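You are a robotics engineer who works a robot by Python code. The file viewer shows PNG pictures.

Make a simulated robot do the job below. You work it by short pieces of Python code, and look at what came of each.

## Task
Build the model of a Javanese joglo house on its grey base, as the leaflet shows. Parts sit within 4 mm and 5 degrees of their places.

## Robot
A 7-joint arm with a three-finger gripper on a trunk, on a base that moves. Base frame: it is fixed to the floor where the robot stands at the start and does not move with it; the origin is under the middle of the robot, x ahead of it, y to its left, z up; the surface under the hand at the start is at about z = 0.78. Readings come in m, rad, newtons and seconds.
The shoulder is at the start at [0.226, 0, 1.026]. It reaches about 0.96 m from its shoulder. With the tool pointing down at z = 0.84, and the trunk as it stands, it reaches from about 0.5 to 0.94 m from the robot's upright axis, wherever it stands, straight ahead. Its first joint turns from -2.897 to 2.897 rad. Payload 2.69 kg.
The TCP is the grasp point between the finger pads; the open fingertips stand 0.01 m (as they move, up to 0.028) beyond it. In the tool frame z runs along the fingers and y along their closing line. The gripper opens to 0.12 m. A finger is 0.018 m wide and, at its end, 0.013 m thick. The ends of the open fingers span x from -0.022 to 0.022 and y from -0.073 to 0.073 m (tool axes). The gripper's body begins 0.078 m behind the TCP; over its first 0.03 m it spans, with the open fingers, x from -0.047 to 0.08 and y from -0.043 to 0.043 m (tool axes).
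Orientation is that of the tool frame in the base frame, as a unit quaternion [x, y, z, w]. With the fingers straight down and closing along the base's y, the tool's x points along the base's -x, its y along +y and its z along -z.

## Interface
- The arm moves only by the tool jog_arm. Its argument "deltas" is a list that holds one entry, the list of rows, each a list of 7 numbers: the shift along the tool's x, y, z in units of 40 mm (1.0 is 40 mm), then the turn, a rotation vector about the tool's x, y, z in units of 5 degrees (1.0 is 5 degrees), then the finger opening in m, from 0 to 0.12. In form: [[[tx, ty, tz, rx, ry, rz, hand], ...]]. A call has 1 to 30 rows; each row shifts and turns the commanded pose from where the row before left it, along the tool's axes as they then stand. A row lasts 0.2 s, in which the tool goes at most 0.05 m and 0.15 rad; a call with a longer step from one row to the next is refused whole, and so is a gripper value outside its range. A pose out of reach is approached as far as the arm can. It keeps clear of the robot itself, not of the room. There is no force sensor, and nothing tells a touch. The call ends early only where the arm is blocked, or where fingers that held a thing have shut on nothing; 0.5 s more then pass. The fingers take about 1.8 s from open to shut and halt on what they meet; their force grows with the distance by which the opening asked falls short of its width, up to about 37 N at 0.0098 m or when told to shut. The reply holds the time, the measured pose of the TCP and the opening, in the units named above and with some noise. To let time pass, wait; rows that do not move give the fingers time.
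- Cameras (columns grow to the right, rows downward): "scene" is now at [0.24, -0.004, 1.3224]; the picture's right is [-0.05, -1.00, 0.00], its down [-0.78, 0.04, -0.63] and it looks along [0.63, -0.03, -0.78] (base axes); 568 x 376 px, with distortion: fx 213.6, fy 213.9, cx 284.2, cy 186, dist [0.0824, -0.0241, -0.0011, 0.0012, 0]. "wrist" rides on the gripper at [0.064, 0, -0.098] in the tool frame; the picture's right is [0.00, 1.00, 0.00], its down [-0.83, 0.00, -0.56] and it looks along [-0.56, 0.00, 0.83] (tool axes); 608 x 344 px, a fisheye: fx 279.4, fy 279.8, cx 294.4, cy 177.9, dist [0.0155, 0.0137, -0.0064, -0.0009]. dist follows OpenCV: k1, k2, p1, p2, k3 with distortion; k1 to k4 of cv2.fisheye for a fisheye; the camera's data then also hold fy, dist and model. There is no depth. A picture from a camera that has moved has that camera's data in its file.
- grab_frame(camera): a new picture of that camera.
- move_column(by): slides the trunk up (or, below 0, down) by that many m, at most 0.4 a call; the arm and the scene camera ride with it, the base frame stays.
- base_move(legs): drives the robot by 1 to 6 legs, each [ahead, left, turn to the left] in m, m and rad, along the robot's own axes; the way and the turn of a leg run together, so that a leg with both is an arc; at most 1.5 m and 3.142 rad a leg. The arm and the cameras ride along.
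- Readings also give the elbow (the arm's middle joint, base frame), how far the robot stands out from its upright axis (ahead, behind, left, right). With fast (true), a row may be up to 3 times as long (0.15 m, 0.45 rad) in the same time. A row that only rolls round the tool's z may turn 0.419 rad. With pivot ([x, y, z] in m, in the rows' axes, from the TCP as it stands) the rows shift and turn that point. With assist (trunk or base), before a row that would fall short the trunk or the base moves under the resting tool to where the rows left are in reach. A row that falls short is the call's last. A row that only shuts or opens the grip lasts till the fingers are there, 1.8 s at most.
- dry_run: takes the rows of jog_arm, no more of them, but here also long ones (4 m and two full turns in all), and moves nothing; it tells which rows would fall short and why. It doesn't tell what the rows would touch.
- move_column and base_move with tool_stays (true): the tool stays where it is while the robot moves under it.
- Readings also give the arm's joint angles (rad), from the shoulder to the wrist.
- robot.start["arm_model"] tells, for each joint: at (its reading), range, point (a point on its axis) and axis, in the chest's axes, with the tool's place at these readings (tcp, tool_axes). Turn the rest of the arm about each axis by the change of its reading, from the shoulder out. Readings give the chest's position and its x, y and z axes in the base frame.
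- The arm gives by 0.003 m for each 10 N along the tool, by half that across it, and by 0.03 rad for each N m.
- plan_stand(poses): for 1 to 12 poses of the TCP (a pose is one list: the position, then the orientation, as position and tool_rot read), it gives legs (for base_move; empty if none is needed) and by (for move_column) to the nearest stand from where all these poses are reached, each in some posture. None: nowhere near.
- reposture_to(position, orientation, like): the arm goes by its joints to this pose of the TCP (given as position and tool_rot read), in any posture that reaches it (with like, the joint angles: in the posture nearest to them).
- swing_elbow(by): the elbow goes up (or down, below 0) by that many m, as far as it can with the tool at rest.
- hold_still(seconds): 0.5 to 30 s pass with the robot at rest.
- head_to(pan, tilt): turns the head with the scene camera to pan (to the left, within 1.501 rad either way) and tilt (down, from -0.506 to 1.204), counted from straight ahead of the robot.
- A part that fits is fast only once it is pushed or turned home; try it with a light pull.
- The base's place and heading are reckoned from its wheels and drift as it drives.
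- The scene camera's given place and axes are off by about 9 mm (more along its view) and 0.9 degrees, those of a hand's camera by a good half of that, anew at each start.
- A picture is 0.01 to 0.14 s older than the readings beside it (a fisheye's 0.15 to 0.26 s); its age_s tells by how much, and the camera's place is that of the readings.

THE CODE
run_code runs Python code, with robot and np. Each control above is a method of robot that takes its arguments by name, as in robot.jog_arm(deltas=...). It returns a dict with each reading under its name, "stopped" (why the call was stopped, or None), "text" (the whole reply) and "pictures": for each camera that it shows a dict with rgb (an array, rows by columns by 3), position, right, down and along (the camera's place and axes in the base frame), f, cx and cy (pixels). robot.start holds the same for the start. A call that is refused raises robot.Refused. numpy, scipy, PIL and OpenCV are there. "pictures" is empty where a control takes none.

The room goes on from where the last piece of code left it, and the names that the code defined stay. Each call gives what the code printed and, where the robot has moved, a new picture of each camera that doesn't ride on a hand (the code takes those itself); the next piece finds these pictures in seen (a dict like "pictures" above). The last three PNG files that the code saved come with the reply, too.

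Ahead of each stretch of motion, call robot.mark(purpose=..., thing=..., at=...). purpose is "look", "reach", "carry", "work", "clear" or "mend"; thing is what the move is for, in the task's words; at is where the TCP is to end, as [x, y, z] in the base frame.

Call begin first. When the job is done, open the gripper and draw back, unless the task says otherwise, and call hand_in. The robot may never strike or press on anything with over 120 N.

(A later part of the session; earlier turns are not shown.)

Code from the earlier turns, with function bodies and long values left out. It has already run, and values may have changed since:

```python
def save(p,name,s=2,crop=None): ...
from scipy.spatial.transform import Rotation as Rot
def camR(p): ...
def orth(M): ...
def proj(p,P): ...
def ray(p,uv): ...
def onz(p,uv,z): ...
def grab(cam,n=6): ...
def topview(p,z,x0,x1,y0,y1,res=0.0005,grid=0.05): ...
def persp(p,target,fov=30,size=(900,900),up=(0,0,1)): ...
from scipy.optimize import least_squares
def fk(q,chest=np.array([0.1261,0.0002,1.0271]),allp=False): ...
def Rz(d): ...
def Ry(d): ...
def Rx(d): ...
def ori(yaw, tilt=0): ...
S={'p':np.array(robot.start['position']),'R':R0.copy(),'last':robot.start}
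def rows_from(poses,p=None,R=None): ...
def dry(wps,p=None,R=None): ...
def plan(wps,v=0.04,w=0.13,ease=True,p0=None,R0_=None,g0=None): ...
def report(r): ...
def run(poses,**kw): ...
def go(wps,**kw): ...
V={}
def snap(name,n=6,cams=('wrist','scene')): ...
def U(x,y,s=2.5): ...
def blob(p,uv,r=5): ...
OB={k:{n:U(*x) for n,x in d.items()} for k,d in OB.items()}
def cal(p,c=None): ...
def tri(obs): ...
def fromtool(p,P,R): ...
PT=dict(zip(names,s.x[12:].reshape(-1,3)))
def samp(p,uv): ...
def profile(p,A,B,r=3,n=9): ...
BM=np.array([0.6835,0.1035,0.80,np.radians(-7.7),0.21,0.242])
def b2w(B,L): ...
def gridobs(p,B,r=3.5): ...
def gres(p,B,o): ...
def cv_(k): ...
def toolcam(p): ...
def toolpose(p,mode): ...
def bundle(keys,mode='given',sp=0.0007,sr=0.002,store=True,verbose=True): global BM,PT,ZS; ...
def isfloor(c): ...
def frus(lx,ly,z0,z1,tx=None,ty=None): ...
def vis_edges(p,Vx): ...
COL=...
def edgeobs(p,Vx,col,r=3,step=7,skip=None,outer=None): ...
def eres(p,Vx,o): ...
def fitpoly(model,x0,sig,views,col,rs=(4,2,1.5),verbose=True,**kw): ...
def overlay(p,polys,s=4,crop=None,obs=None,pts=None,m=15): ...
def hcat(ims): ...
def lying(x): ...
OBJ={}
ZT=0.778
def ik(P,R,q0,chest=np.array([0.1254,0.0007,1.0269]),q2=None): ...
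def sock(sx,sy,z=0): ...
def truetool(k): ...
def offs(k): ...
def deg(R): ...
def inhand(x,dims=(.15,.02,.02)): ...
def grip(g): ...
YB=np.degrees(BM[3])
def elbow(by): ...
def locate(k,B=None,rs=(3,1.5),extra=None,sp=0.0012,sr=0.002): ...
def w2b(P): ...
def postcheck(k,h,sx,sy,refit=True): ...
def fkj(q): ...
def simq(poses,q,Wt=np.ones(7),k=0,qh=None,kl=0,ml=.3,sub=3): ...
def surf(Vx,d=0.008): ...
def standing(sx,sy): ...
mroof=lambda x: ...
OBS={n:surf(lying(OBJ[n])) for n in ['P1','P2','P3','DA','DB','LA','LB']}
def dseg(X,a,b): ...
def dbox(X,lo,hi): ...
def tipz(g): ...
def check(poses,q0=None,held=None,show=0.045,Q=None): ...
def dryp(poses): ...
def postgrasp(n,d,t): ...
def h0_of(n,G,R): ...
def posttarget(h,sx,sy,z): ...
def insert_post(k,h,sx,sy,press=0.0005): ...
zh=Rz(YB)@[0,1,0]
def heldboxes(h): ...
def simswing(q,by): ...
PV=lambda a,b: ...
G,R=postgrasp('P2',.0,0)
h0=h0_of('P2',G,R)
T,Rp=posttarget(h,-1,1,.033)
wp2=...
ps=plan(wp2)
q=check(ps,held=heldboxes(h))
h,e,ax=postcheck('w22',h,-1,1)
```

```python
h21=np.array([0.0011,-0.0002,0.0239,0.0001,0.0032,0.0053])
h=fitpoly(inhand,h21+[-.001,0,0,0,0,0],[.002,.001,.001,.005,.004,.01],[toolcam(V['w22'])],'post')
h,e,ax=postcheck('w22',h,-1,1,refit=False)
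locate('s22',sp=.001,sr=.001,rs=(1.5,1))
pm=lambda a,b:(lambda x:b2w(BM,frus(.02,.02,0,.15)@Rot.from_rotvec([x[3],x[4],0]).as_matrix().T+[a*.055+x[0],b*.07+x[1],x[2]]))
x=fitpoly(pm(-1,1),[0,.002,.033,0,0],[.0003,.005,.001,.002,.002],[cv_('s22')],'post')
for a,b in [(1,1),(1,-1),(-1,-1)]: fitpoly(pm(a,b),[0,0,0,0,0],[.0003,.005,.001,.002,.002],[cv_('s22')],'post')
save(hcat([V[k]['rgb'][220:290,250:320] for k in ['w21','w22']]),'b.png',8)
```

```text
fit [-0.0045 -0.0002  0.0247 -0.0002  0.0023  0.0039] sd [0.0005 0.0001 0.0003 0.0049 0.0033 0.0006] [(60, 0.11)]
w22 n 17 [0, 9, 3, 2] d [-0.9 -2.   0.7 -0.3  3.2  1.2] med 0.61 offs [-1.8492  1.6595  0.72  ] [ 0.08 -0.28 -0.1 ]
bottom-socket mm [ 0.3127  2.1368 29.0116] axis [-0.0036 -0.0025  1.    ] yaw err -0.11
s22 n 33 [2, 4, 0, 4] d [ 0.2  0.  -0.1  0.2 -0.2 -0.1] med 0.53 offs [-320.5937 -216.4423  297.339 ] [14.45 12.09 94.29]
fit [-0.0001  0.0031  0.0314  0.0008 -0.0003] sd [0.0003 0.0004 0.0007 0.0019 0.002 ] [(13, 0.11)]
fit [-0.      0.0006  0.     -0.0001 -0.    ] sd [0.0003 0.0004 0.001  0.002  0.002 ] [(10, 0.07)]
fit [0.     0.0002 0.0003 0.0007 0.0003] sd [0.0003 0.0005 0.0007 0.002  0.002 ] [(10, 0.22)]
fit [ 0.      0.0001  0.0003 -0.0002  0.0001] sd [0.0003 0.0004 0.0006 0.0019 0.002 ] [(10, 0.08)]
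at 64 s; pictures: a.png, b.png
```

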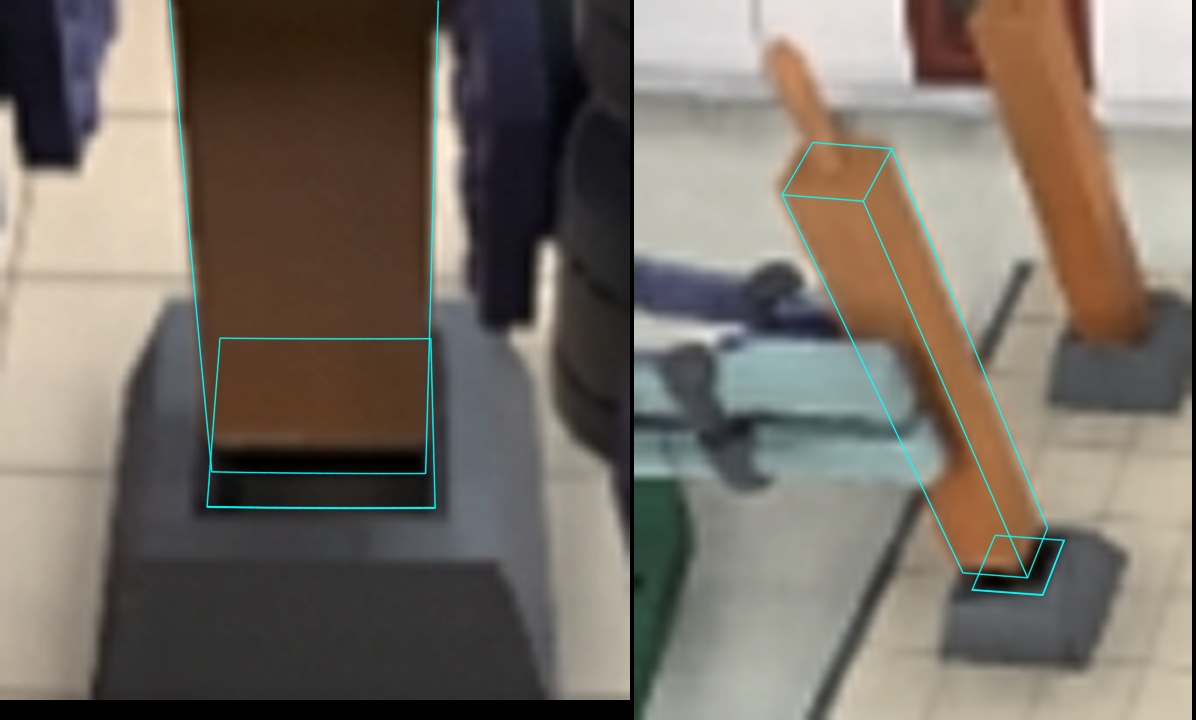

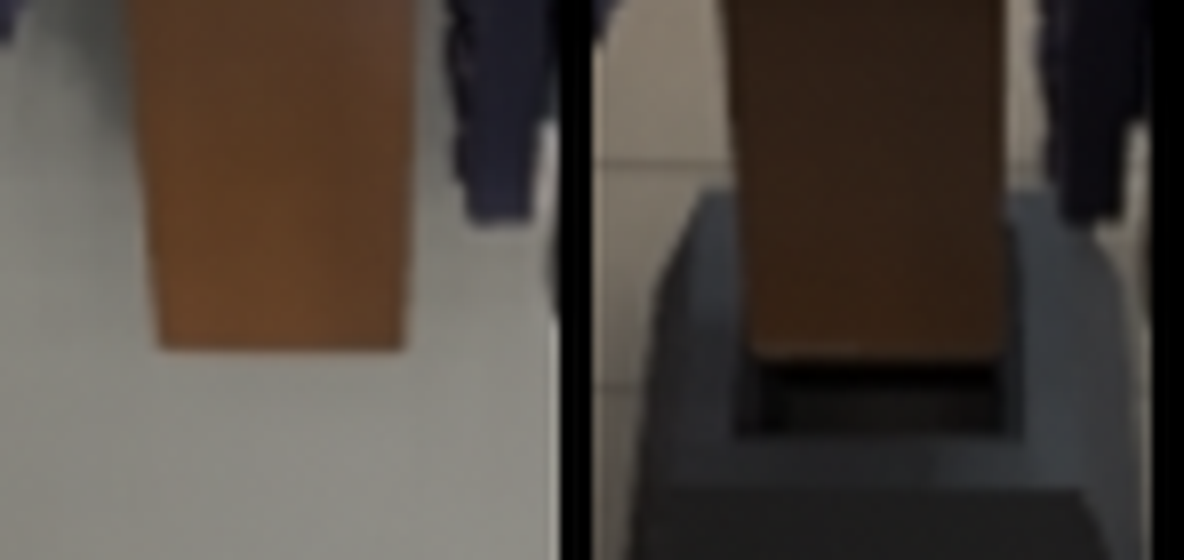

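```python
h=np.array([-0.0008,-0.0002,0.024,0,0.003,0.004])
def post_to(k,h,sx,sy,zs):
    o,dR=offs(k);Rh=Rot.from_rotvec(h[3:]).as_matrix();Rt=ori(YB+90,90)@Rh.T;b=h[:3]+Rh@[-.075,0,0]
    return run([(sock(sx,sy,z)-Rt@b-o,dR.T@Rt,0) for z in zs])
r=post_to('w22',h,-1,1,[.029,.026])
snap('23');h,e,ax=postcheck('w23',h,-1,1,refit=False)
if np.hypot(e[0],e[1])<.0016:
    r=post_to('w23',h,-1,1,[.023,.019,.014,.008,.003,-.0005])
    snap('24');h,e,ax=postcheck('w24',h,-1,1,refit=False)
```

```text
t 64.2 stopped None pos [0.6386 0.2037 0.908 ] err mm [-0.0939  2.2878  0.5171] rot err deg [ 0.2   0.01 -0.05] grip 0.02
   q [-1.363, 1.176, 1.316, 1.197, 0.436, 1.946, 1.48] elbow [0.3268, 0.319, 0.8954] chest [0.1251, 0.0007, 1.027] base [-0.0, 0.0012, -0.001]
w23 n 18 [0, 10, 3, 3] d [ 0.4 -1.5  0.4 -1.6  3.8  1.3] med 0.41 offs [-1.403   1.1989  0.1752] [ 0.24  0.13 -0.32]
bottom-socket mm [-0.1902 -0.2457 25.4168] axis [ 0.0072 -0.0027  1.    ] yaw err -0.22
t 65.8 stopped None pos [0.637  0.204  0.8831] err mm [-1.2476  2.1272  1.5723] rot err deg [ 0.08 -0.25 -0.04] grip 0.02
   q [-1.361, 1.141, 1.323, 1.173, 0.473, 1.96, 1.527] elbow [0.3284, 0.316, 0.884] chest [0.1248, 0.0007, 1.0273] base [-0.0, 0.0012, -0.001]
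w24 n 22 [0, 4, 1, 12] d [ 0.2  0.2  1.7 -1.6  3.2 -0.4] med 0.4 offs [-2.0721  0.8713  0.4847] [ 0.18 -0.19 -0.36]
bottom-socket mm [-0.2587 -0.4032 -0.1824] axis [-0.0056  0.001   1.    ] yaw err -0.04
at 66 s; pictures: scene, a.png
```

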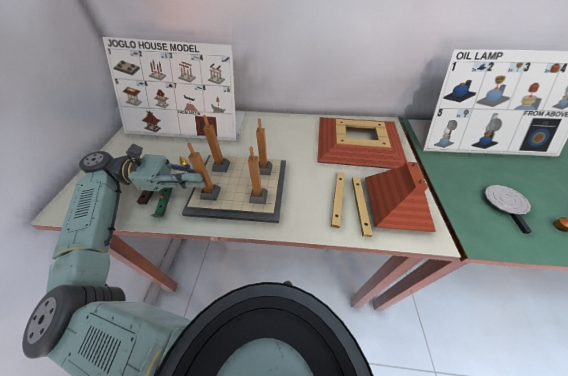

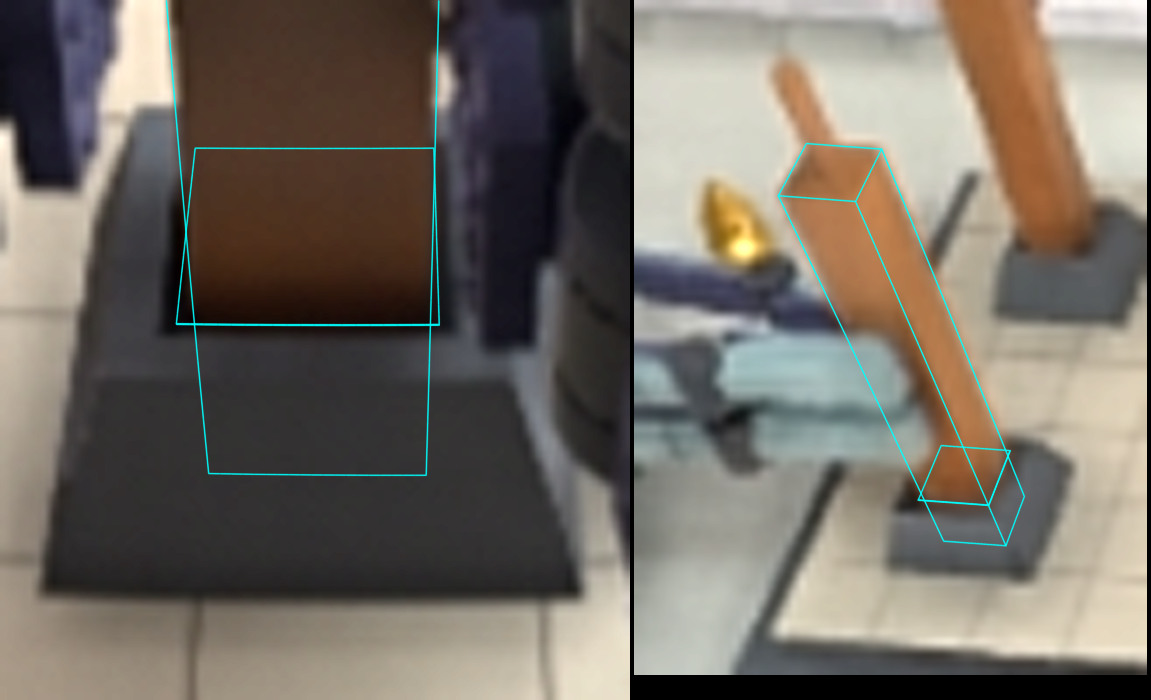

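```python
OB['w11']={n:blob(V['w11'],U(*u),8) for n,u in dict(LA1=(1118,156),LB1=(1222,237),LB0=(1102,545)).items()}
OB['w11']['LB0']=U(1102,545)
OB['w19']={n:U(*u) for n,u in dict(RFL=(1179,97),RFR=(1454,160),RNL=(1118,421),RNR=(1378,411)).items()}
locate('w19',extra=[(lying(OBJ['P2']),'post')])
KEYS=['w0','w1','w2','w3','s1','w8','w11','w13','w14','w17','w18','w19','w22','w23','w24']
bundle(KEYS,sp=0.0009)
for m in ['read','fk','avg']: bundle(KEYS,m,sp=0.0009,store=False,verbose=False)
for n in ['LA','LB']:
    x0=np.r_[(PT[n+'0']+PT[n+'1'])[:2]/2,ZT,np.arctan2(*(PT[n+'1']-PT[n+'0'])[1::-1]),.198,.02,.014];print(x0,np.linalg.norm(PT[n+'1']-PT[n+'0']))
    vs=[cv_(k) for k in ['w0','w1','w11','w13','w17']]
    OBJ[n]=fitpoly(lying,x0,[.003,.003,.001,.02,.005,.002,.002],vs,'light',rs=(2,1.5,1.5))
OBJ['UR']=fitpoly(mroof,OBJ['UR'],[.01,.01,.01,.1,.02,.02,.02,.02,.02],[cv_(k) for k in ['w0','w1','s3','w11','w13','w17','w19']],'red',skip=lambda c,M,e:M[2]>.875)
save(hcat([overlay(cv_(k),[mroof(OBJ['UR']),lying(OBJ['LB'])],3) for k in ['w0','w11','w19']]),'a.png',1)
save(hcat([overlay(cv_(k),[mroof(OBJ['UR'])],5,m=10) for k in ['w8','w14','s22']]),'b.png',1)
```

```text
w19 n 10 [0, 0, 0, 4, 23] d [-0.   0.2  0.5  0.1 -1.5  1.5] med 0.4 offs [-1.551  -0.5544 -3.644 ] [ 0.13  0.15 -0.07]
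given cost 147.4 w [ 0.0057 -0.0022 -0.0021  0.0004 -0.0015  0.0044] s [ 0.0099  0.0085  0.0168  0.0045  0.0043 -0.0033] 
  B [ 0.6788  0.1029  0.8057 -0.1363  0.21    0.24  ] -7.81 z [0.7916 0.7904 0.8169 0.7882]
  sd [0.0003 0.0003 0.0005 0.0008 0.0007 0.001 ] [0.0004 0.0004 0.0004 0.0009 0.0001 0.0002]
   w0 47 [ 0.7  1.1  0.2 -0.4  0.9 -0.5]
   w1 63 [-0.3 -1.  -1.   0.4 -1.6 -0.2]
   w2 23 [ 0.4 -0.2  0.4  0.2  0.3 -0.9]
   w3 57 [-0.6 -0.4  0.1  1.9 -0.7  1.4]
   s1 47 [ 0.  0.  0.  0.  0. -0.]
   w8 8 [-1.2  0.3  0.2 -0.6 -1.5  0.4]
   w11 46 [ 1.1  0.4 -0.9 -0.5  0.1  0.4]
   w13 15 [ 1.1 -0.2  0.6  0.3  0.4 -2.9]
   w14 19 [-0.2  1.1  0.3 -1.6  0.8 -3.5]
   w17 25 [ 0.4 -0.7 -2.1 -0.   1.2  0.6]
   w18 22 [-0.4  0.2  0.8  0.1  0.4  0.4]
   w19 10 [-1.2  0.   0.   1.7 -1.9  1.4]
   w22 17 [-0.6 -1.1  0.1  0.5 -0.   1.3]
   w23 18 [ 0.6 -0.6 -0.2 -0.6  0.8  1.5]
   w24 22 [ 0.4  1.   0.9 -1.2  0.5 -0.1]
read cost 144.1 w [ 0.0056 -0.0022 -0.0026  0.0007 -0.0014  0.0043] s [ 0.009   0.0071  0.0163  0.0045  0.0044 -0.0034] 
  B [ 0.6799  0.1037  0.8068 -0.1362  0.21    0.2401] -7.81 z [0.7926 0.7913 0.8177 0.7894]
fk cost 140.9 w [ 0.0056 -0.0022 -0.0027  0.001  -0.0022  0.0046] s [ 0.0081  0.0074  0.0156  0.0048  0.0049 -0.0031] 
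  B [ 0.6794  0.1043  0.8073 -0.1367  0.21    0.24  ] -7.83 z [0.7931 0.7919 0.8187 0.7899]
avg cost 140.4 w [ 0.0057 -0.0022 -0.0024  0.0006 -0.0015  0.0044] s [ 0.0094  0.0078  0.0165  0.0045  0.0044 -0.0033] 
  B [ 0.6793  0.1033  0.8063 -0.1363  0.21    0.24  ] -7.81 z [0.7921 0.7909 0.8174 0.7889]
[ 0.6179 -0.1955  0.778  -0.2863  0.198   0.02    0.014 ] 0.1398465988984476
fit [ 0.6181 -0.1947  0.7776 -0.2873  0.1984  0.0199  0.0166] sd [0.0003 0.0001 0.0003 0.001  0.0005 0.0003 0.0005] [(38, 0.32), (36, 0.2), (40, 0.08), (13, 0.62), (22, 0.35)]
[ 0.5915 -0.2559  0.778  -0.1101  0.198   0.02    0.014 ] 0.1399696838791814
fit [ 0.5919 -0.2558  0.7779 -0.1112  0.1985  0.0217  0.0142] sd [0.0002 0.0001 0.0001 0.0007 0.0003 0.0001 0.0002] [(35, 0.08), (28, 0.25), (55, 0.09), (16, 0.14), (23, 0.3)]
fit [ 0.5939 -0.3587  0.7854 -0.129   0.1776  0.1488  0.0748  0.0115  0.1189] sd [0.0001 0.0001 0.0001 0.001  0.0002 0.0001 0.0096 0.013  0.0111] [(53, 0.07), (22, 0.27), (23, 0.17), (52, 0.24), (22, 0.26), (15, 0.35), (26, 0.18)]
at 66 s; pictures: a.png, b.png
```

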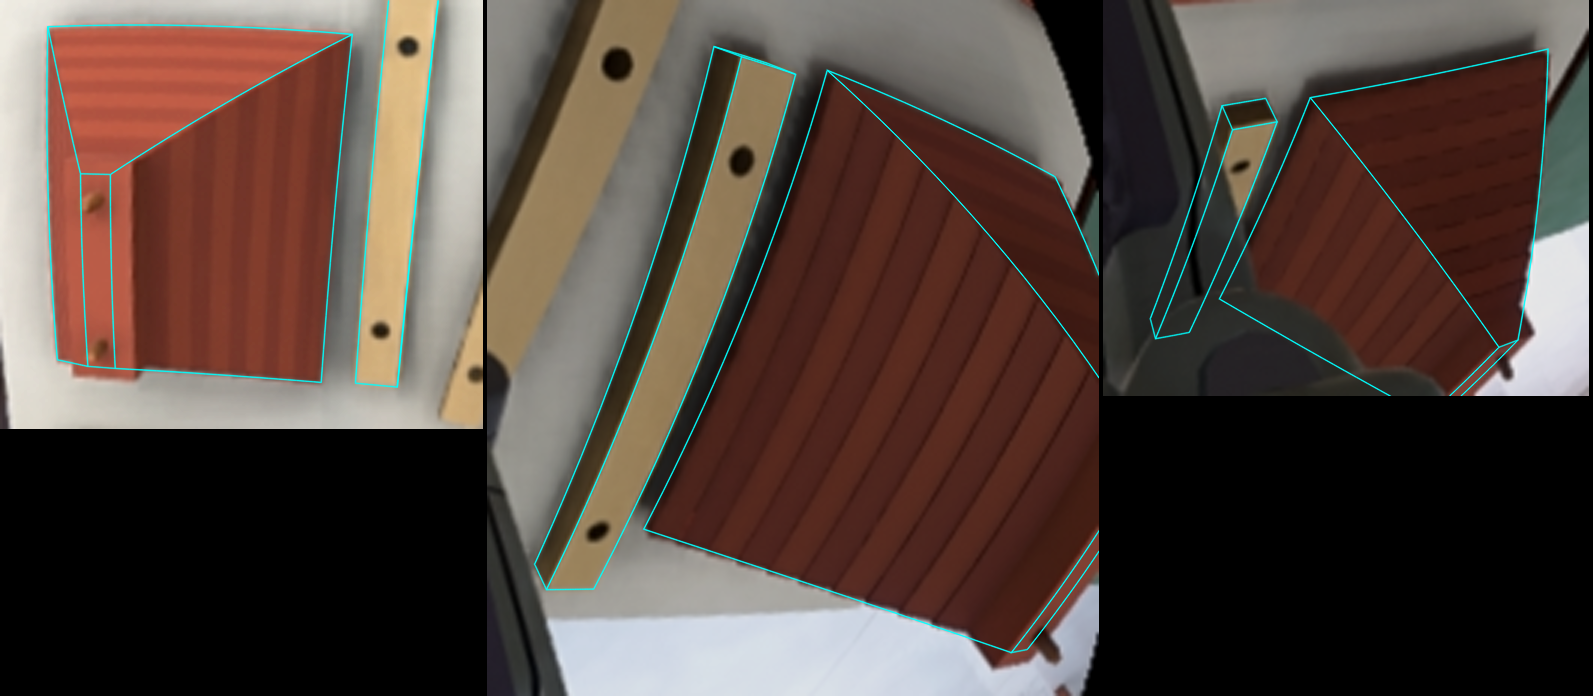

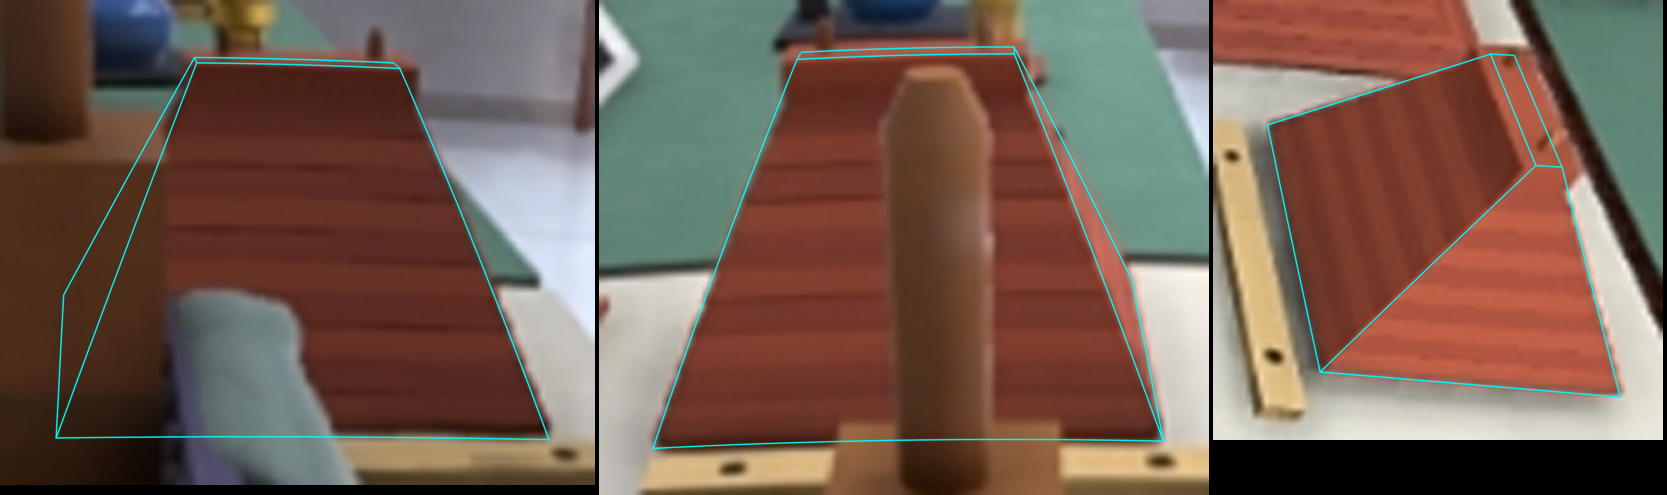

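```python
YB=np.degrees(BM[3]);ZT=.7777
for n,(a,b) in dict(FR=(1,-1),FL=(1,1),NR=(-1,-1),NL=(-1,1)).items(): OBS[n]=standing(a,b)
for n in ['LA','LB']:
    OBJ[n]=np.r_[(PT[n+'0']+PT[n+'1'])[:2]/2,ZT,np.arctan2(*(PT[n+'1']-PT[n+'0'])[1::-1]),.1984,.022,.014];OBS[n]=surf(lying(OBJ[n]))
OBS['UR']=np.vstack([surf(mroof(OBJ['UR']),.004),surf(lying([*OBJ['UR'][:2],.885,OBJ['UR'][3],.088,.026,.03]))])
OFF=np.array([-.002,-.001,-.0015])
def beamgrasp(n,d,flip=0):
    x=OBJ[n];a=np.degrees(x[3])+180*flip;G=x[:3]+Rz(a)@[d,0,0];G[2]=ZT+.030;return G-OFF,ori(a+180)
G,R=beamgrasp('LA',.012)
wp=[(S['p']+zh*.04+[0,0,.025],S['R']@Ry(-8),.05),((.635,.235,1.0),ori(92,50),.05),((.63,.13,1.06),ori(112,28),.048),((.63,-.03,1.05),ori(140,10),.046),(G+[0,0,.09],R,.042)]
ps=plan(wp,g0=.05);q=check(ps);dryp(ps+[(G,R,.042)])
q=check(plan([(G,R,.042)],p0=ps[-1][0],R0_=R,g0=.042),q)
Rb=ori(YB+90);T=b2w(BM,[.055,-.012,.195])+[0,0,.03]-OFF
ps2=plan([(G+[0,0,.06],R,0),((.68,-.11,1.03),ori(120),0),(T+[0,0,.012],Rb,0),(T-[0,0,.045],Rb,0)],p0=G,R0_=R,g0=0)
q=check(ps2,q,held=[((-.112,-.011,.016),(.088,.011,.03))]);dryp(ps+[(G,R,.042)]+ps2)
```

```text
21 rows; qend [-0.56  2.04  1.6   1.94  1.14  1.38 -1.05] margin [ 1.27 -0.04  0.97  0.57  1.72  0.01  1.43] elbow [0.518 0.141 1.188]
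    {'base-fing': (0.041, 0), 'green-wrist': (0.044, 0), 'green-body': (0.04, 0), 'NR-fing': (0.036, 12), 'NL-fing': (0.016, 0)}
every row is in reach
4 rows; qend [-0.51  1.93  1.77  1.99  1.31  1.25 -1.11] margin [2.31 0.14 0.8  0.58 1.56 0.65 1.89] elbow [0.539 0.136 1.148]
    {'LA-fing': (0.008, 3), 'LB-fing': (0.013, 3), 'table-fing': (0.006, 3)}
17 rows; qend [-1.    1.8   1.29  1.61  1.32  1.84  1.03] margin [1.87 0.12 0.83 0.58 1.54 0.09 1.9 ] elbow [0.443 0.274 1.12 ]
    {'LA-fing': (0.008, 0), 'LA-held': (0.006, 0), 'LB-fing': (0.026, 0), 'LB-held': (0.028, 0), 'table-fing': (0.022, 0), 'table-held': (0.02, 0), 'FR-fing': (0.021, 11), 'FR-held': (0.0, 15), 'NR-held': (0.029, 9), 'FL-held': (0.0, 15)}
every row is in reach
at 66 s; pictures: scene
```

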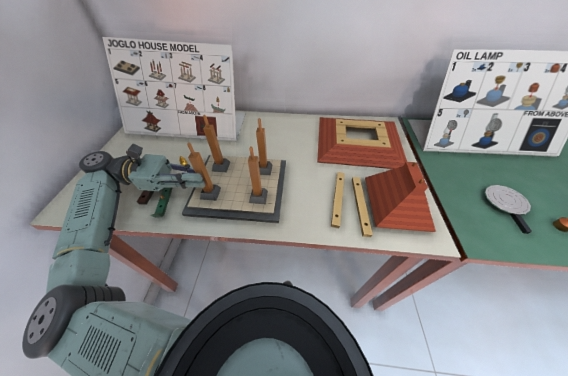

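```python
robot.mark(purpose='clear',thing='post in near left socket',at=list(S['p']))
r=run([(S['p'],S['R'],.05)])
robot.mark(purpose='reach',thing='first light beam',at=list(G))
r=run(ps)
snap('25');locate('w25',extra=[(lying(OBJ['LA']),'light'),(lying(OBJ['LB']),'light')])
save(overlay(cv_('w25'),[lying(OBJ['LA']),lying(OBJ['LB']),mroof(OBJ['UR']),PV(1,1),PV(1,-1),PV(-1,-1),PV(-1,1)],2.5,crop=(0,0,608,344)),'a.png',1)
```

```text
t 66.8 stopped None pos [0.637  0.2045 0.8824] err mm [-1.2476  2.6272  0.8723] rot err deg [ 0.03 -0.19 -0.1 ] grip 0.05
   q [-1.363, 1.138, 1.325, 1.175, 0.475, 1.958, 1.527] elbow [0.3301, 0.3139, 0.8856] chest [0.1251, 0.0007, 1.027] base [-0.0, 0.0012, -0.001]
t 71.5 stopped None pos [ 0.6295 -0.1983  0.9003] err mm [-1.9535 -0.397   1.1   ] rot err deg [ 0.03  0.23 -0.03] grip 0.0439
   q [-0.559, 1.909, 1.508, 1.948, 1.229, 1.506, -1.1] elbow [0.531, 0.1503, 1.1488] chest [0.1251, 0.0008, 1.0268] base [-0.0, 0.0012, -0.001]
w25 n 35 [1, 5, 0, 0, 29, 15] d [ 1.2 -0.6 -1.7 -1.7 -7.   2.7] med 0.28 offs [-2.8066 -1.2137  1.5073] [ 0.26  0.21 -0.43]
at 71 s; pictures: scene, a.png
```

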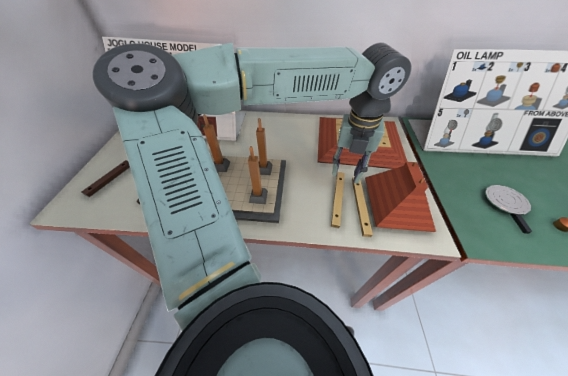

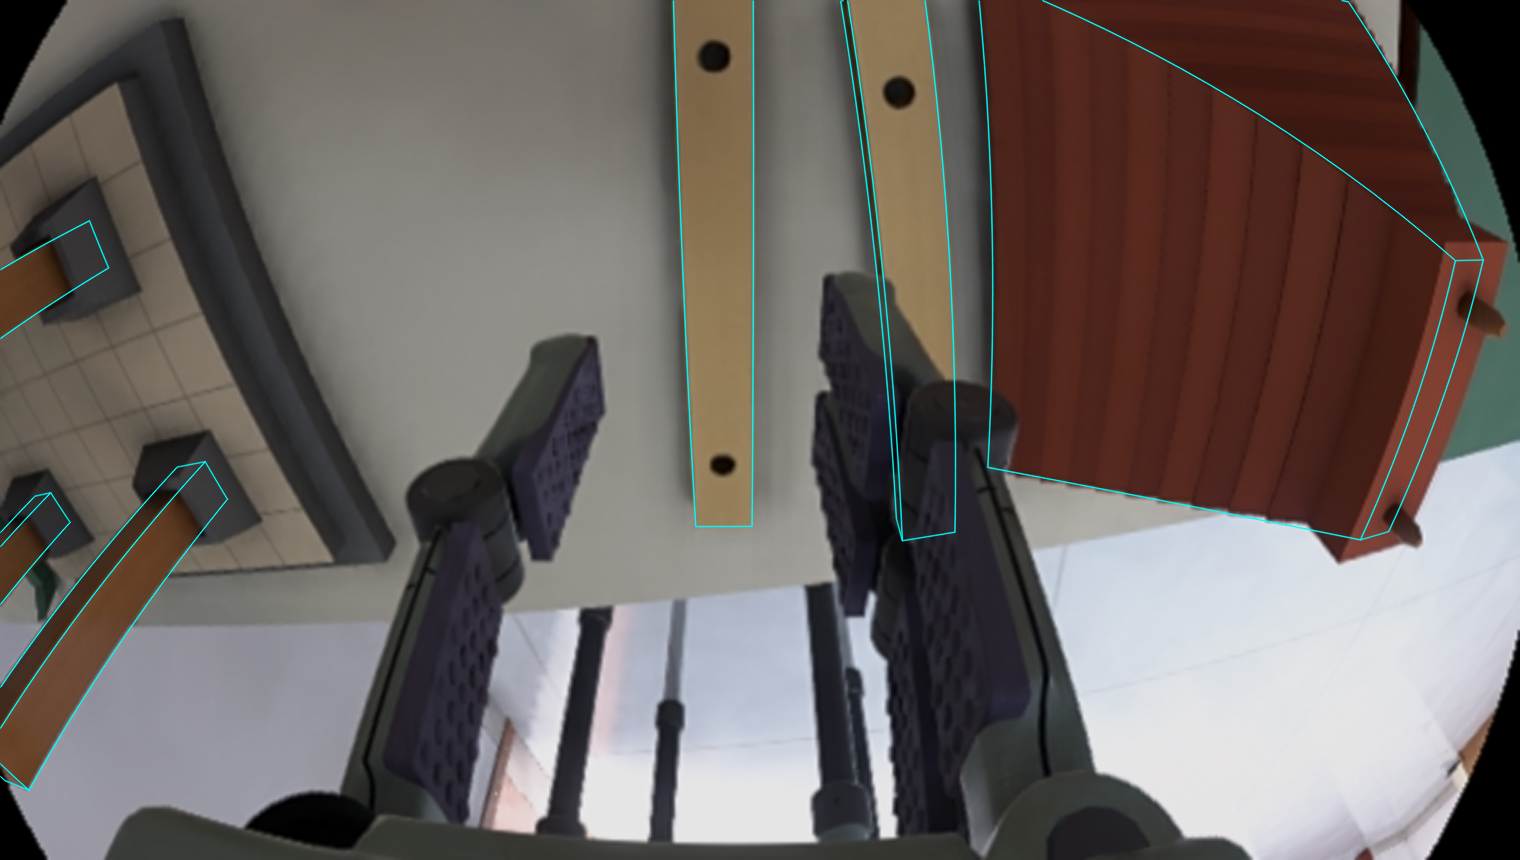

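```python
def circobs(p,C,Rm,rad,col,r=2.5,n=20):
    out=[];H,Wd=p['rgb'].shape[:2]
    for a in np.arange(n)*2*np.pi/n:
        f=lambda a:C+Rm@[rad*np.cos(a),rad*np.sin(a),0]
        pr=profile(p,f(a-.08),f(a+.08),r+2,3)
        if pr is None: continue
        c,nr,ds,v=pr
        if nr@(proj(p,C)-c)>0: nr=-nr;v=v[::-1]
        g=np.linalg.norm(v[20:-12]-v[12:-20],axis=1);best=None
        for i in range(1,len(g)-1):
            if g[i]>=g[i-1] and g[i]>g[i+1] and g[i]>3 and COL[col](v[i+32]) and (best is None or g[i]>g[best]): best=i
        if best is None: continue
        i=best; ci,co=v[i+5],v[i+27]; w=np.clip((v[i+5:i+28]-co)@(ci-co)/((ci-co)@(ci-co)),0,1)
        out.append([a,0,0,*(c+(ds[i+5]+(w.sum()-.5)*.125)*nr),*nr])
    return np.array(out).reshape(-1,7)
def cres(p,C,Rm,rad,o): return ((proj(p,C+np.c_[rad*np.cos(o[:,0]),rad*np.sin(o[:,0]),0*o[:,0]]@Rm.T)-o[:,3:5])*o[:,5:7]).sum(1)
def circ(C,Rm,rad,n=24): a=np.arange(n)*2*np.pi/n;return C+np.c_[rad*np.cos(a),rad*np.sin(a),0*a]@Rm.T
def fitbeam(k,h0,sp,L,col,sig=(.003,.001,.003,.004,.004,.02)):
    # h: centre of the top face in the tool frame
    p=toolcam(V[k]);x=np.r_[h0,.0045,.022];x0=x.copy();sg=np.r_[sig,.0005,.0004]
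    Rm=lambda x:Rot.from_rotvec(x[3:6]).as_matrix();box=lambda x:frus(L,x[7],0,.014)@Rm(x).T+x[:3];hc=lambda x,s:x[:3]+Rm(x)@[s*sp/2,0,0]
    for r in (6,3,1.5,1.5):
        O=edgeobs(p,box(x),col,min(r,3),step=14);C=[circobs(p,hc(x,s),Rm(x),x[6],col,r if s>0 else min(r,3)) for s in(1,-1)]
        f=lambda x:np.r_[eres(p,box(x),O)/.6,np.concatenate([cres(p,hc(x,s),Rm(x),x[6],o)/.25 for s,o in zip((1,-1),C)]),np.tile((x-x0)/sg/3,9)]
        s=least_squares(f,x,x_scale=.001,loss='soft_l1',f_scale=1.5);x=s.x
    print('beam',x,len(O),[len(c) for c in C],[np.median(abs(cres(p,hc(x,s),Rm(x),x[6],o))).round(2) for s,o in zip((1,-1),C)])
    save(overlay(p,[box(x)],3,crop=(180,0,400,344),pts=np.vstack([circ(hc(x,s),Rm(x),x[6]) for s in(1,-1)])),'h.png',1)
    return x[:6]
OFF=np.array([-.0028,-.0012,-.0003]);G,R=beamgrasp('LA',.014);del OBS['LA']
r=run(plan([(G+[0,0,.035],R,.042),(G,R,.042,.02)])+[(G,R,.042),(G,R,0)])
snap('26',cams=('wrist',))
h=fitbeam('w26',[-.014,0,.016,0,0,0],.14,.1984,'light')
```

```text
t 73.9 stopped None pos [ 0.6358 -0.1969  0.8087] err mm [1.6279 1.3678 0.7   ] rot err deg [-0.02 -0.11 -0.28] grip 0.0219
   q [-0.534, 1.805, 1.682, 1.981, 1.398, 1.377, -1.127] elbow [0.5454, 0.1512, 1.1043] chest [0.125, 0.0007, 1.0268] base [-0.0, 0.0012, -0.001]
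beam [-0.0167  0.      0.0148 -0.0001  0.0043  0.0016  0.0047  0.0218] 41 [20, 20] [np.float64(0.04), np.float64(0.17)]
at 74 s; pictures: scene, h.png
```

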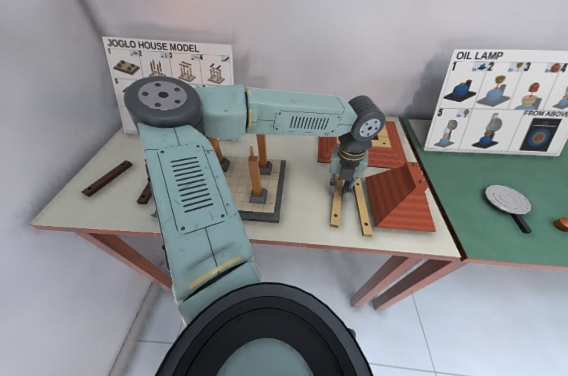

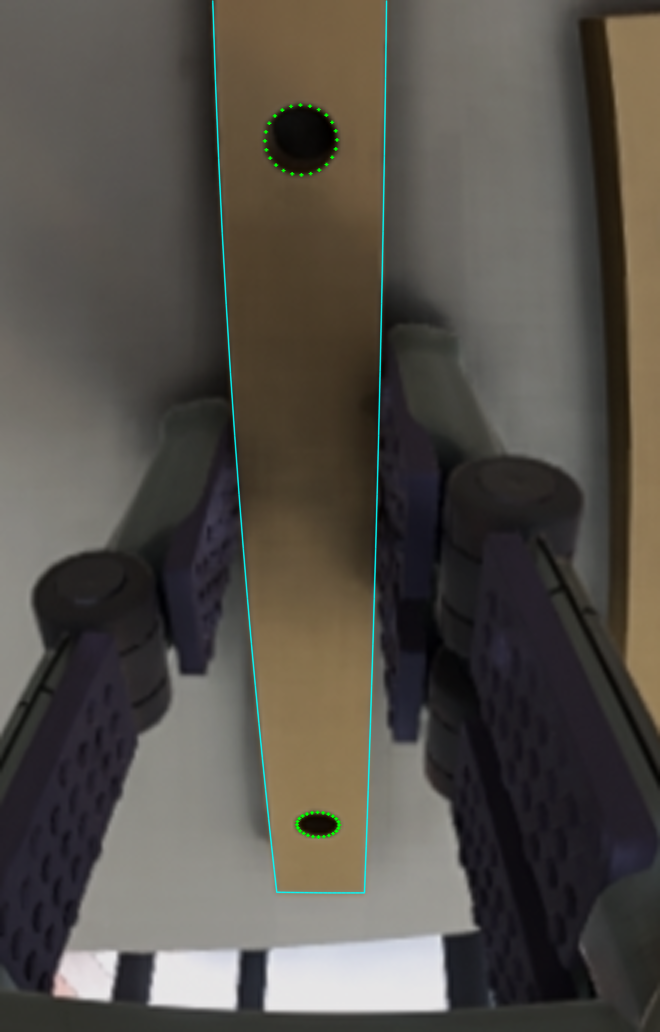

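```python
def target(h,c,yaw,o=None,dR=np.eye(3)):
    # tool pose that puts the held frame h at c (model base frame), level, with tool yaw YB+yaw
    o=OFF if o is None else o
    Rt=ori(YB+yaw)@Rot.from_rotvec(h[3:6]).as_matrix().T
    return b2w(BM,c)-Rt@h[:3]-o,dR.T@Rt
OFF=np.array([-.0015,-.001,-.001])
T,Rb=target(h,[.055,0,.193+.014],90)
ps=plan([(G+[0,0,.06],R,0),((.675,-.13,1.03),ori(122),0),(T+[-.01,-.07,.025],ori(YB+96),0),(T+[0,0,.012],Rb,0),(T,Rb,0,.015)])
q=check(ps[:-2],held=[((-.116,-.011,.015),(.083,.011,.029))]);dryp(ps)
robot.mark(purpose='carry',thing='light beam onto the far posts',at=list(T-[0,0,.043]))
r=run(ps);snap('27')
POSTS=lambda:[(PV(a,b),'post') for a in(-1,1) for b in(-1,1)]
def beamcheck(k,h,sp,L,extra=None):
    locate(k,extra=POSTS() if extra is None else extra);P,R=truetool(k);Rh=R@Rot.from_rotvec(h[3:6]).as_matrix();c=P+R@h[:3]
    print('holes (bottom) in base frame mm',[w2b(c+Rh@[s*sp/2,0,.014])*1000 for s in(1,-1)])
    pts=np.vstack([circ(sock(a,b,.185),np.eye(3),.002,10) for a in(-1,1) for b in(-1,1)])
    save(overlay(cv_(k),[v for v,_ in POSTS()],2.5,crop=(0,0,608,344),pts=pts),'a.png',1)
h=fitbeam('w27',h,.14,.1984,'light')
beamcheck('w27',h,.14,.1984,[])
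beamcheck('w27',h,.14,.1984)
```

```text
14 rows; qend [-0.93  1.87  1.2   1.53  1.27  1.94  0.97] margin [1.93 0.22 0.92 0.59 1.5  0.07 1.88] elbow [0.455 0.255 1.144]
    {'LB-fing': (0.026, 0), 'LB-held': (0.029, 0), 'table-fing': (0.022, 0), 'table-held': (0.021, 0), 'FR-fing': (0.031, 13), 'FR-held': (0.026, 13), 'NR-held': (0.041, 9), 'FL-held': (0.026, 13)}
every row is in reach
t 77.6 stopped None pos [0.7312 0.0828 1.0282] err mm [-1.3478  3.0174 -0.2466] rot err deg [0.25 0.17 0.02] grip 0.0219
   q [-0.995, 1.918, 1.297, 1.55, 1.223, 1.841, 1.056] elbow [0.4375, 0.2623, 1.1579] chest [0.1251, 0.0007, 1.0267] base [-0.0, 0.0012, -0.001]
beam [-0.0165  0.0001  0.0146 -0.0001  0.0064  0.0021  0.0048  0.0217] 42 [20, 20] [np.float64(0.16), np.float64(0.13)]
w27 n 40 [5, 5, 0, 0] d [ 0.3  0.4  1.2 -0.8  0.3  0. ] med 0.34 offs [-2.8435  2.2138 -0.7083] [0.22 0.04 0.06]
holes (bottom) in base frame mm [array([ 53.1898, -67.0871, 193.4658]), array([ 53.1219,  72.9127, 193.6892])]
w27 n 41 [5, 5, 0, 0, 12, 11, 2, 0] d [-1.  -0.5  1.  -3.3  3.5  2.1] med 0.63 offs [-2.0036  1.4567 -0.8322] [0.39 0.24 0.06]
holes (bottom) in base frame mm [array([ 54.0215, -67.6506, 193.2077]), array([ 53.9414,  72.3481, 193.7855])]
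at 78 s; pictures: scene, h.png, a.png
```

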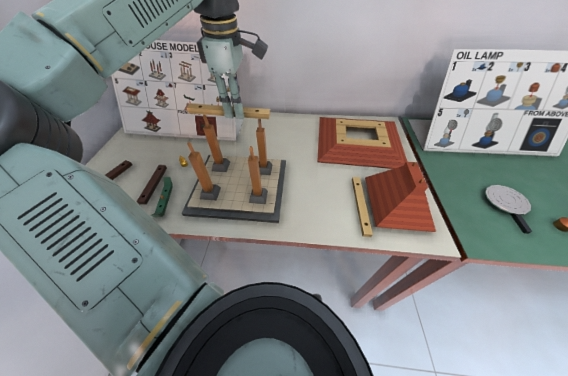

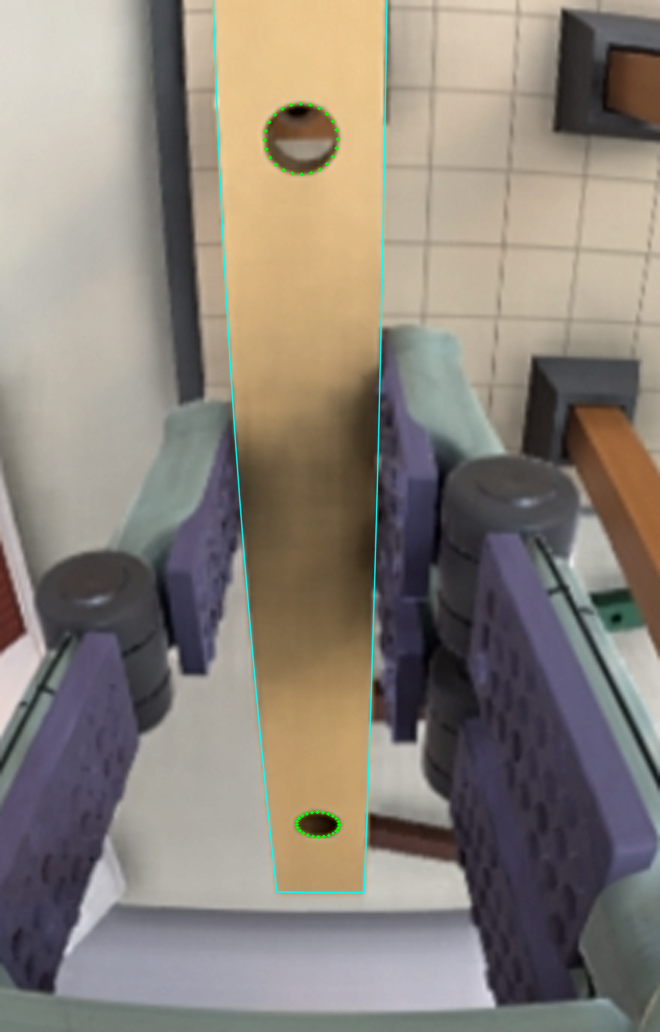

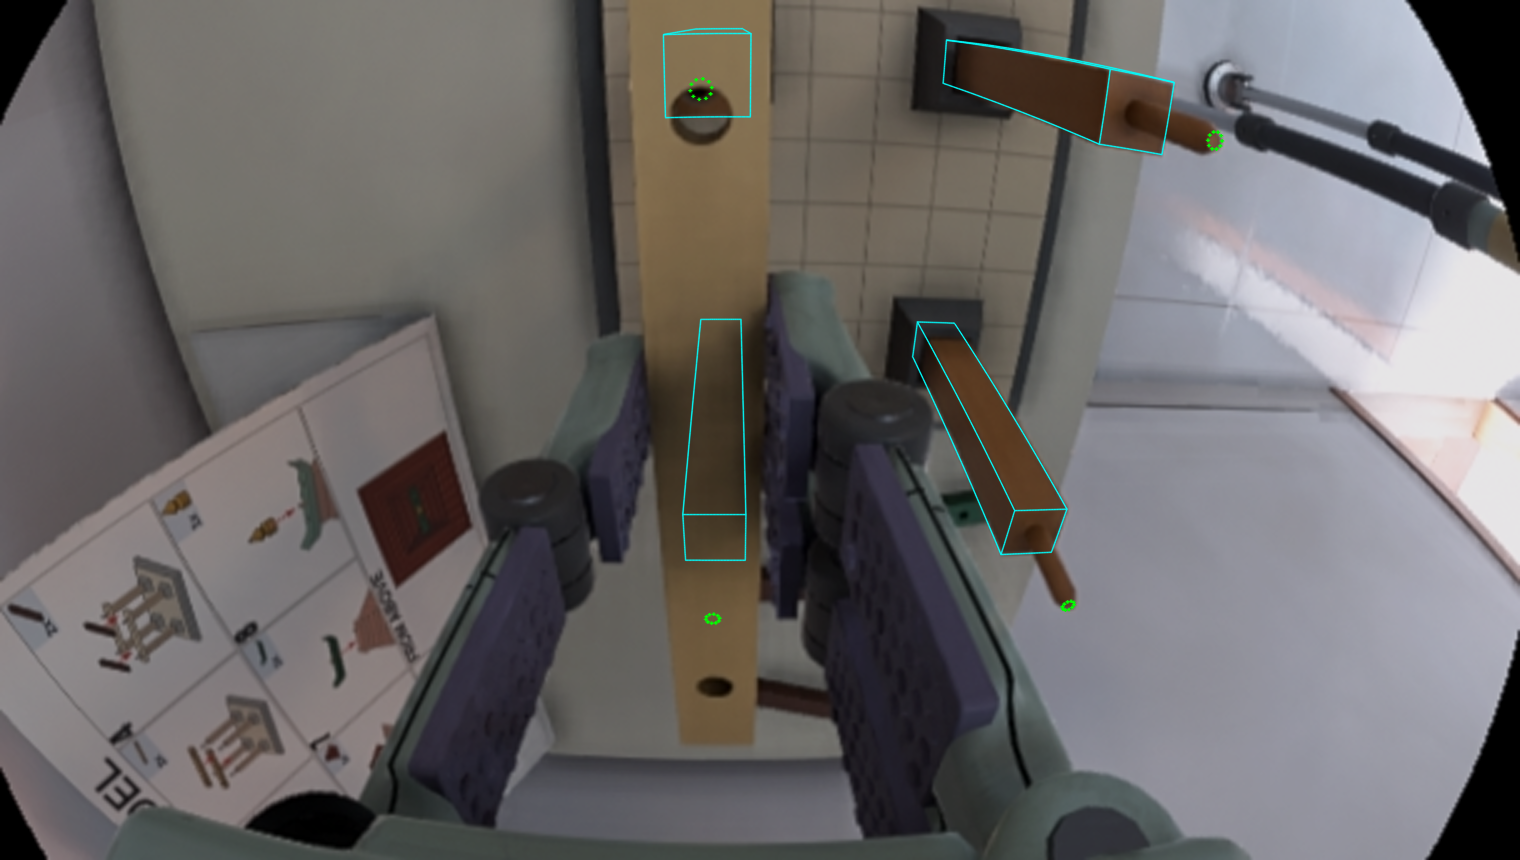

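```python
def place(k,h,cs,yaw,g=0):
    o,dR=offs(k); return run([(*target(h,c,yaw,o,dR),g) for c in cs])
r=place('w27',h,[[.0552,-.0002,z+.014] for z in [.190,.187]],90)
snap('28');beamcheck('w28',h,.14,.1984)
save(V['w28'],'b.png',10,(250,15,315,80))
```

```text
t 78.4 stopped None pos [0.7313 0.0788 1.0211] err mm [-1.975   1.5715 -0.9196] rot err deg [-0.15 -0.02 -0.36] grip 0.0219
   q [-0.998, 1.904, 1.299, 1.566, 1.23, 1.824, 1.054] elbow [0.4373, 0.2656, 1.1523] chest [0.1252, 0.0007, 1.0266] base [-0.0, 0.0012, -0.001]
w28 n 36 [5, 5, 0, 0, 12, 13, 1, 0] d [-1.7  0.2 -1.  -3.5  2.8  1.3] med 0.7 offs [-1.426   0.5739  0.2424] [ 0.22  0.08 -0.4 ]
holes (bottom) in base frame mm [array([ 55.5479, -71.0685, 188.2139]), array([ 56.6771,  68.9264, 187.8483])]
at 78 s; pictures: scene, a.png, b.png
```

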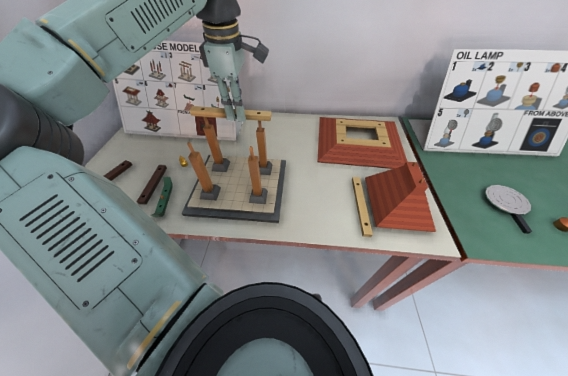

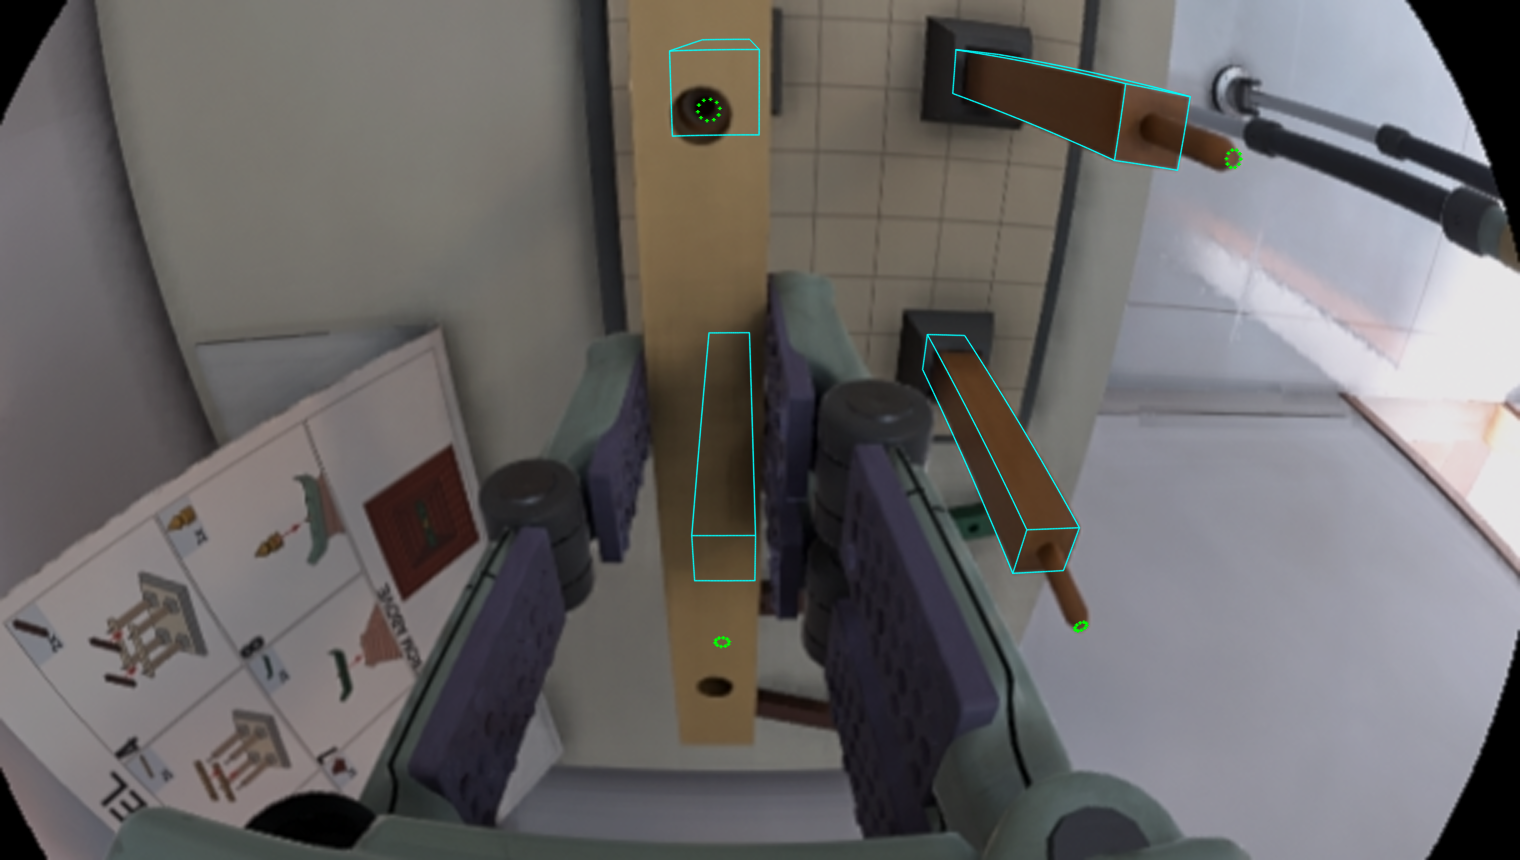

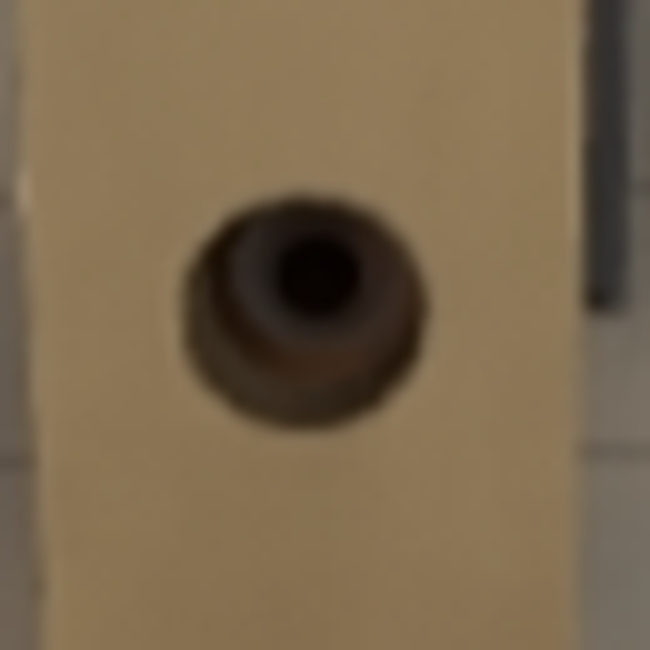

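```python
r=place('w28',h,[[.0555,-.0006,z+.014] for z in [.185,.182,.179,.175]],90-.15)
snap('29');h2=fitbeam('w29',h,.14,.1984,'light');beamcheck('w29',h2,.14,.1984)
if abs(h2[4]-h[4])<.006 and offs('w29')[0][2]<.002:
    o,dR=offs('w28')
    r=place('w28',h,[[.0555,-.0006,z+.014] for z in [.169,.162,.156,.151,.1485]],90-.15)
    snap('30');h2=fitbeam('w30',h,.14,.1984,'light');beamcheck('w30',h,.14,.1984)
    save(V['s30'],'b.png',6,(160,80,310,230))
```

```text
t 79.6 stopped None pos [0.7321 0.0795 1.009 ] err mm [-0.7971  1.82    0.0549] rot err deg [-0.16 -0.19 -0.1 ] grip 0.0219
   q [-1.004, 1.887, 1.312, 1.587, 1.244, 1.805, 1.04] elbow [0.4367, 0.2666, 1.1474] chest [0.1251, 0.0007, 1.0267] base [-0.0, 0.0012, -0.001]
beam [-0.0166  0.      0.0147 -0.      0.0057  0.0019  0.0047  0.0218] 40 [20, 20] [np.float64(0.05), np.float64(0.1)]
w29 n 36 [3, 6, 3, 0, 15, 12, 1, 0] d [-0.4 -0.2 -0.5 -3.2  2.3  3.1] med 0.64 offs [-1.7553  0.3991 -1.2796] [ 0.05 -0.07 -0.18]
holes (bottom) in base frame mm [array([ 55.3367, -70.8604, 173.4183]), array([ 55.14  ,  69.1392, 173.1499])]
t 81.0 stopped None pos [0.7315 0.079  0.9856] err mm [-1.3971  1.32    3.1549] rot err deg [-0.25 -0.26 -0.1 ] grip 0.0219
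   q [-1.014, 1.857, 1.337, 1.625, 1.267, 1.773, 1.026] elbow [0.4367, 0.2723, 1.1372] chest [0.1246, 0.0007, 1.0269] base [-0.0, 0.0012, -0.001]
beam [-0.0169  0.0001  0.0147  0.0003  0.0037  0.002   0.0051  0.0218] 40 [16, 16] [np.float64(0.22), np.float64(0.08)]
w30 n 41 [6, 7, 3, 0, 14, 14, 0, 2] d [-1.6 -1.1 -0.8 -3.1  4.1  2.7] med 0.71 offs [-1.3864  0.1207  2.6709] [-0.1  -0.02 -0.15]
holes (bottom) in base frame mm [array([ 55.7212, -71.1941, 151.2122]), array([ 55.484 ,  68.8037, 150.4688])]
at 81 s; pictures: scene, h.png, a.png, b.png
```

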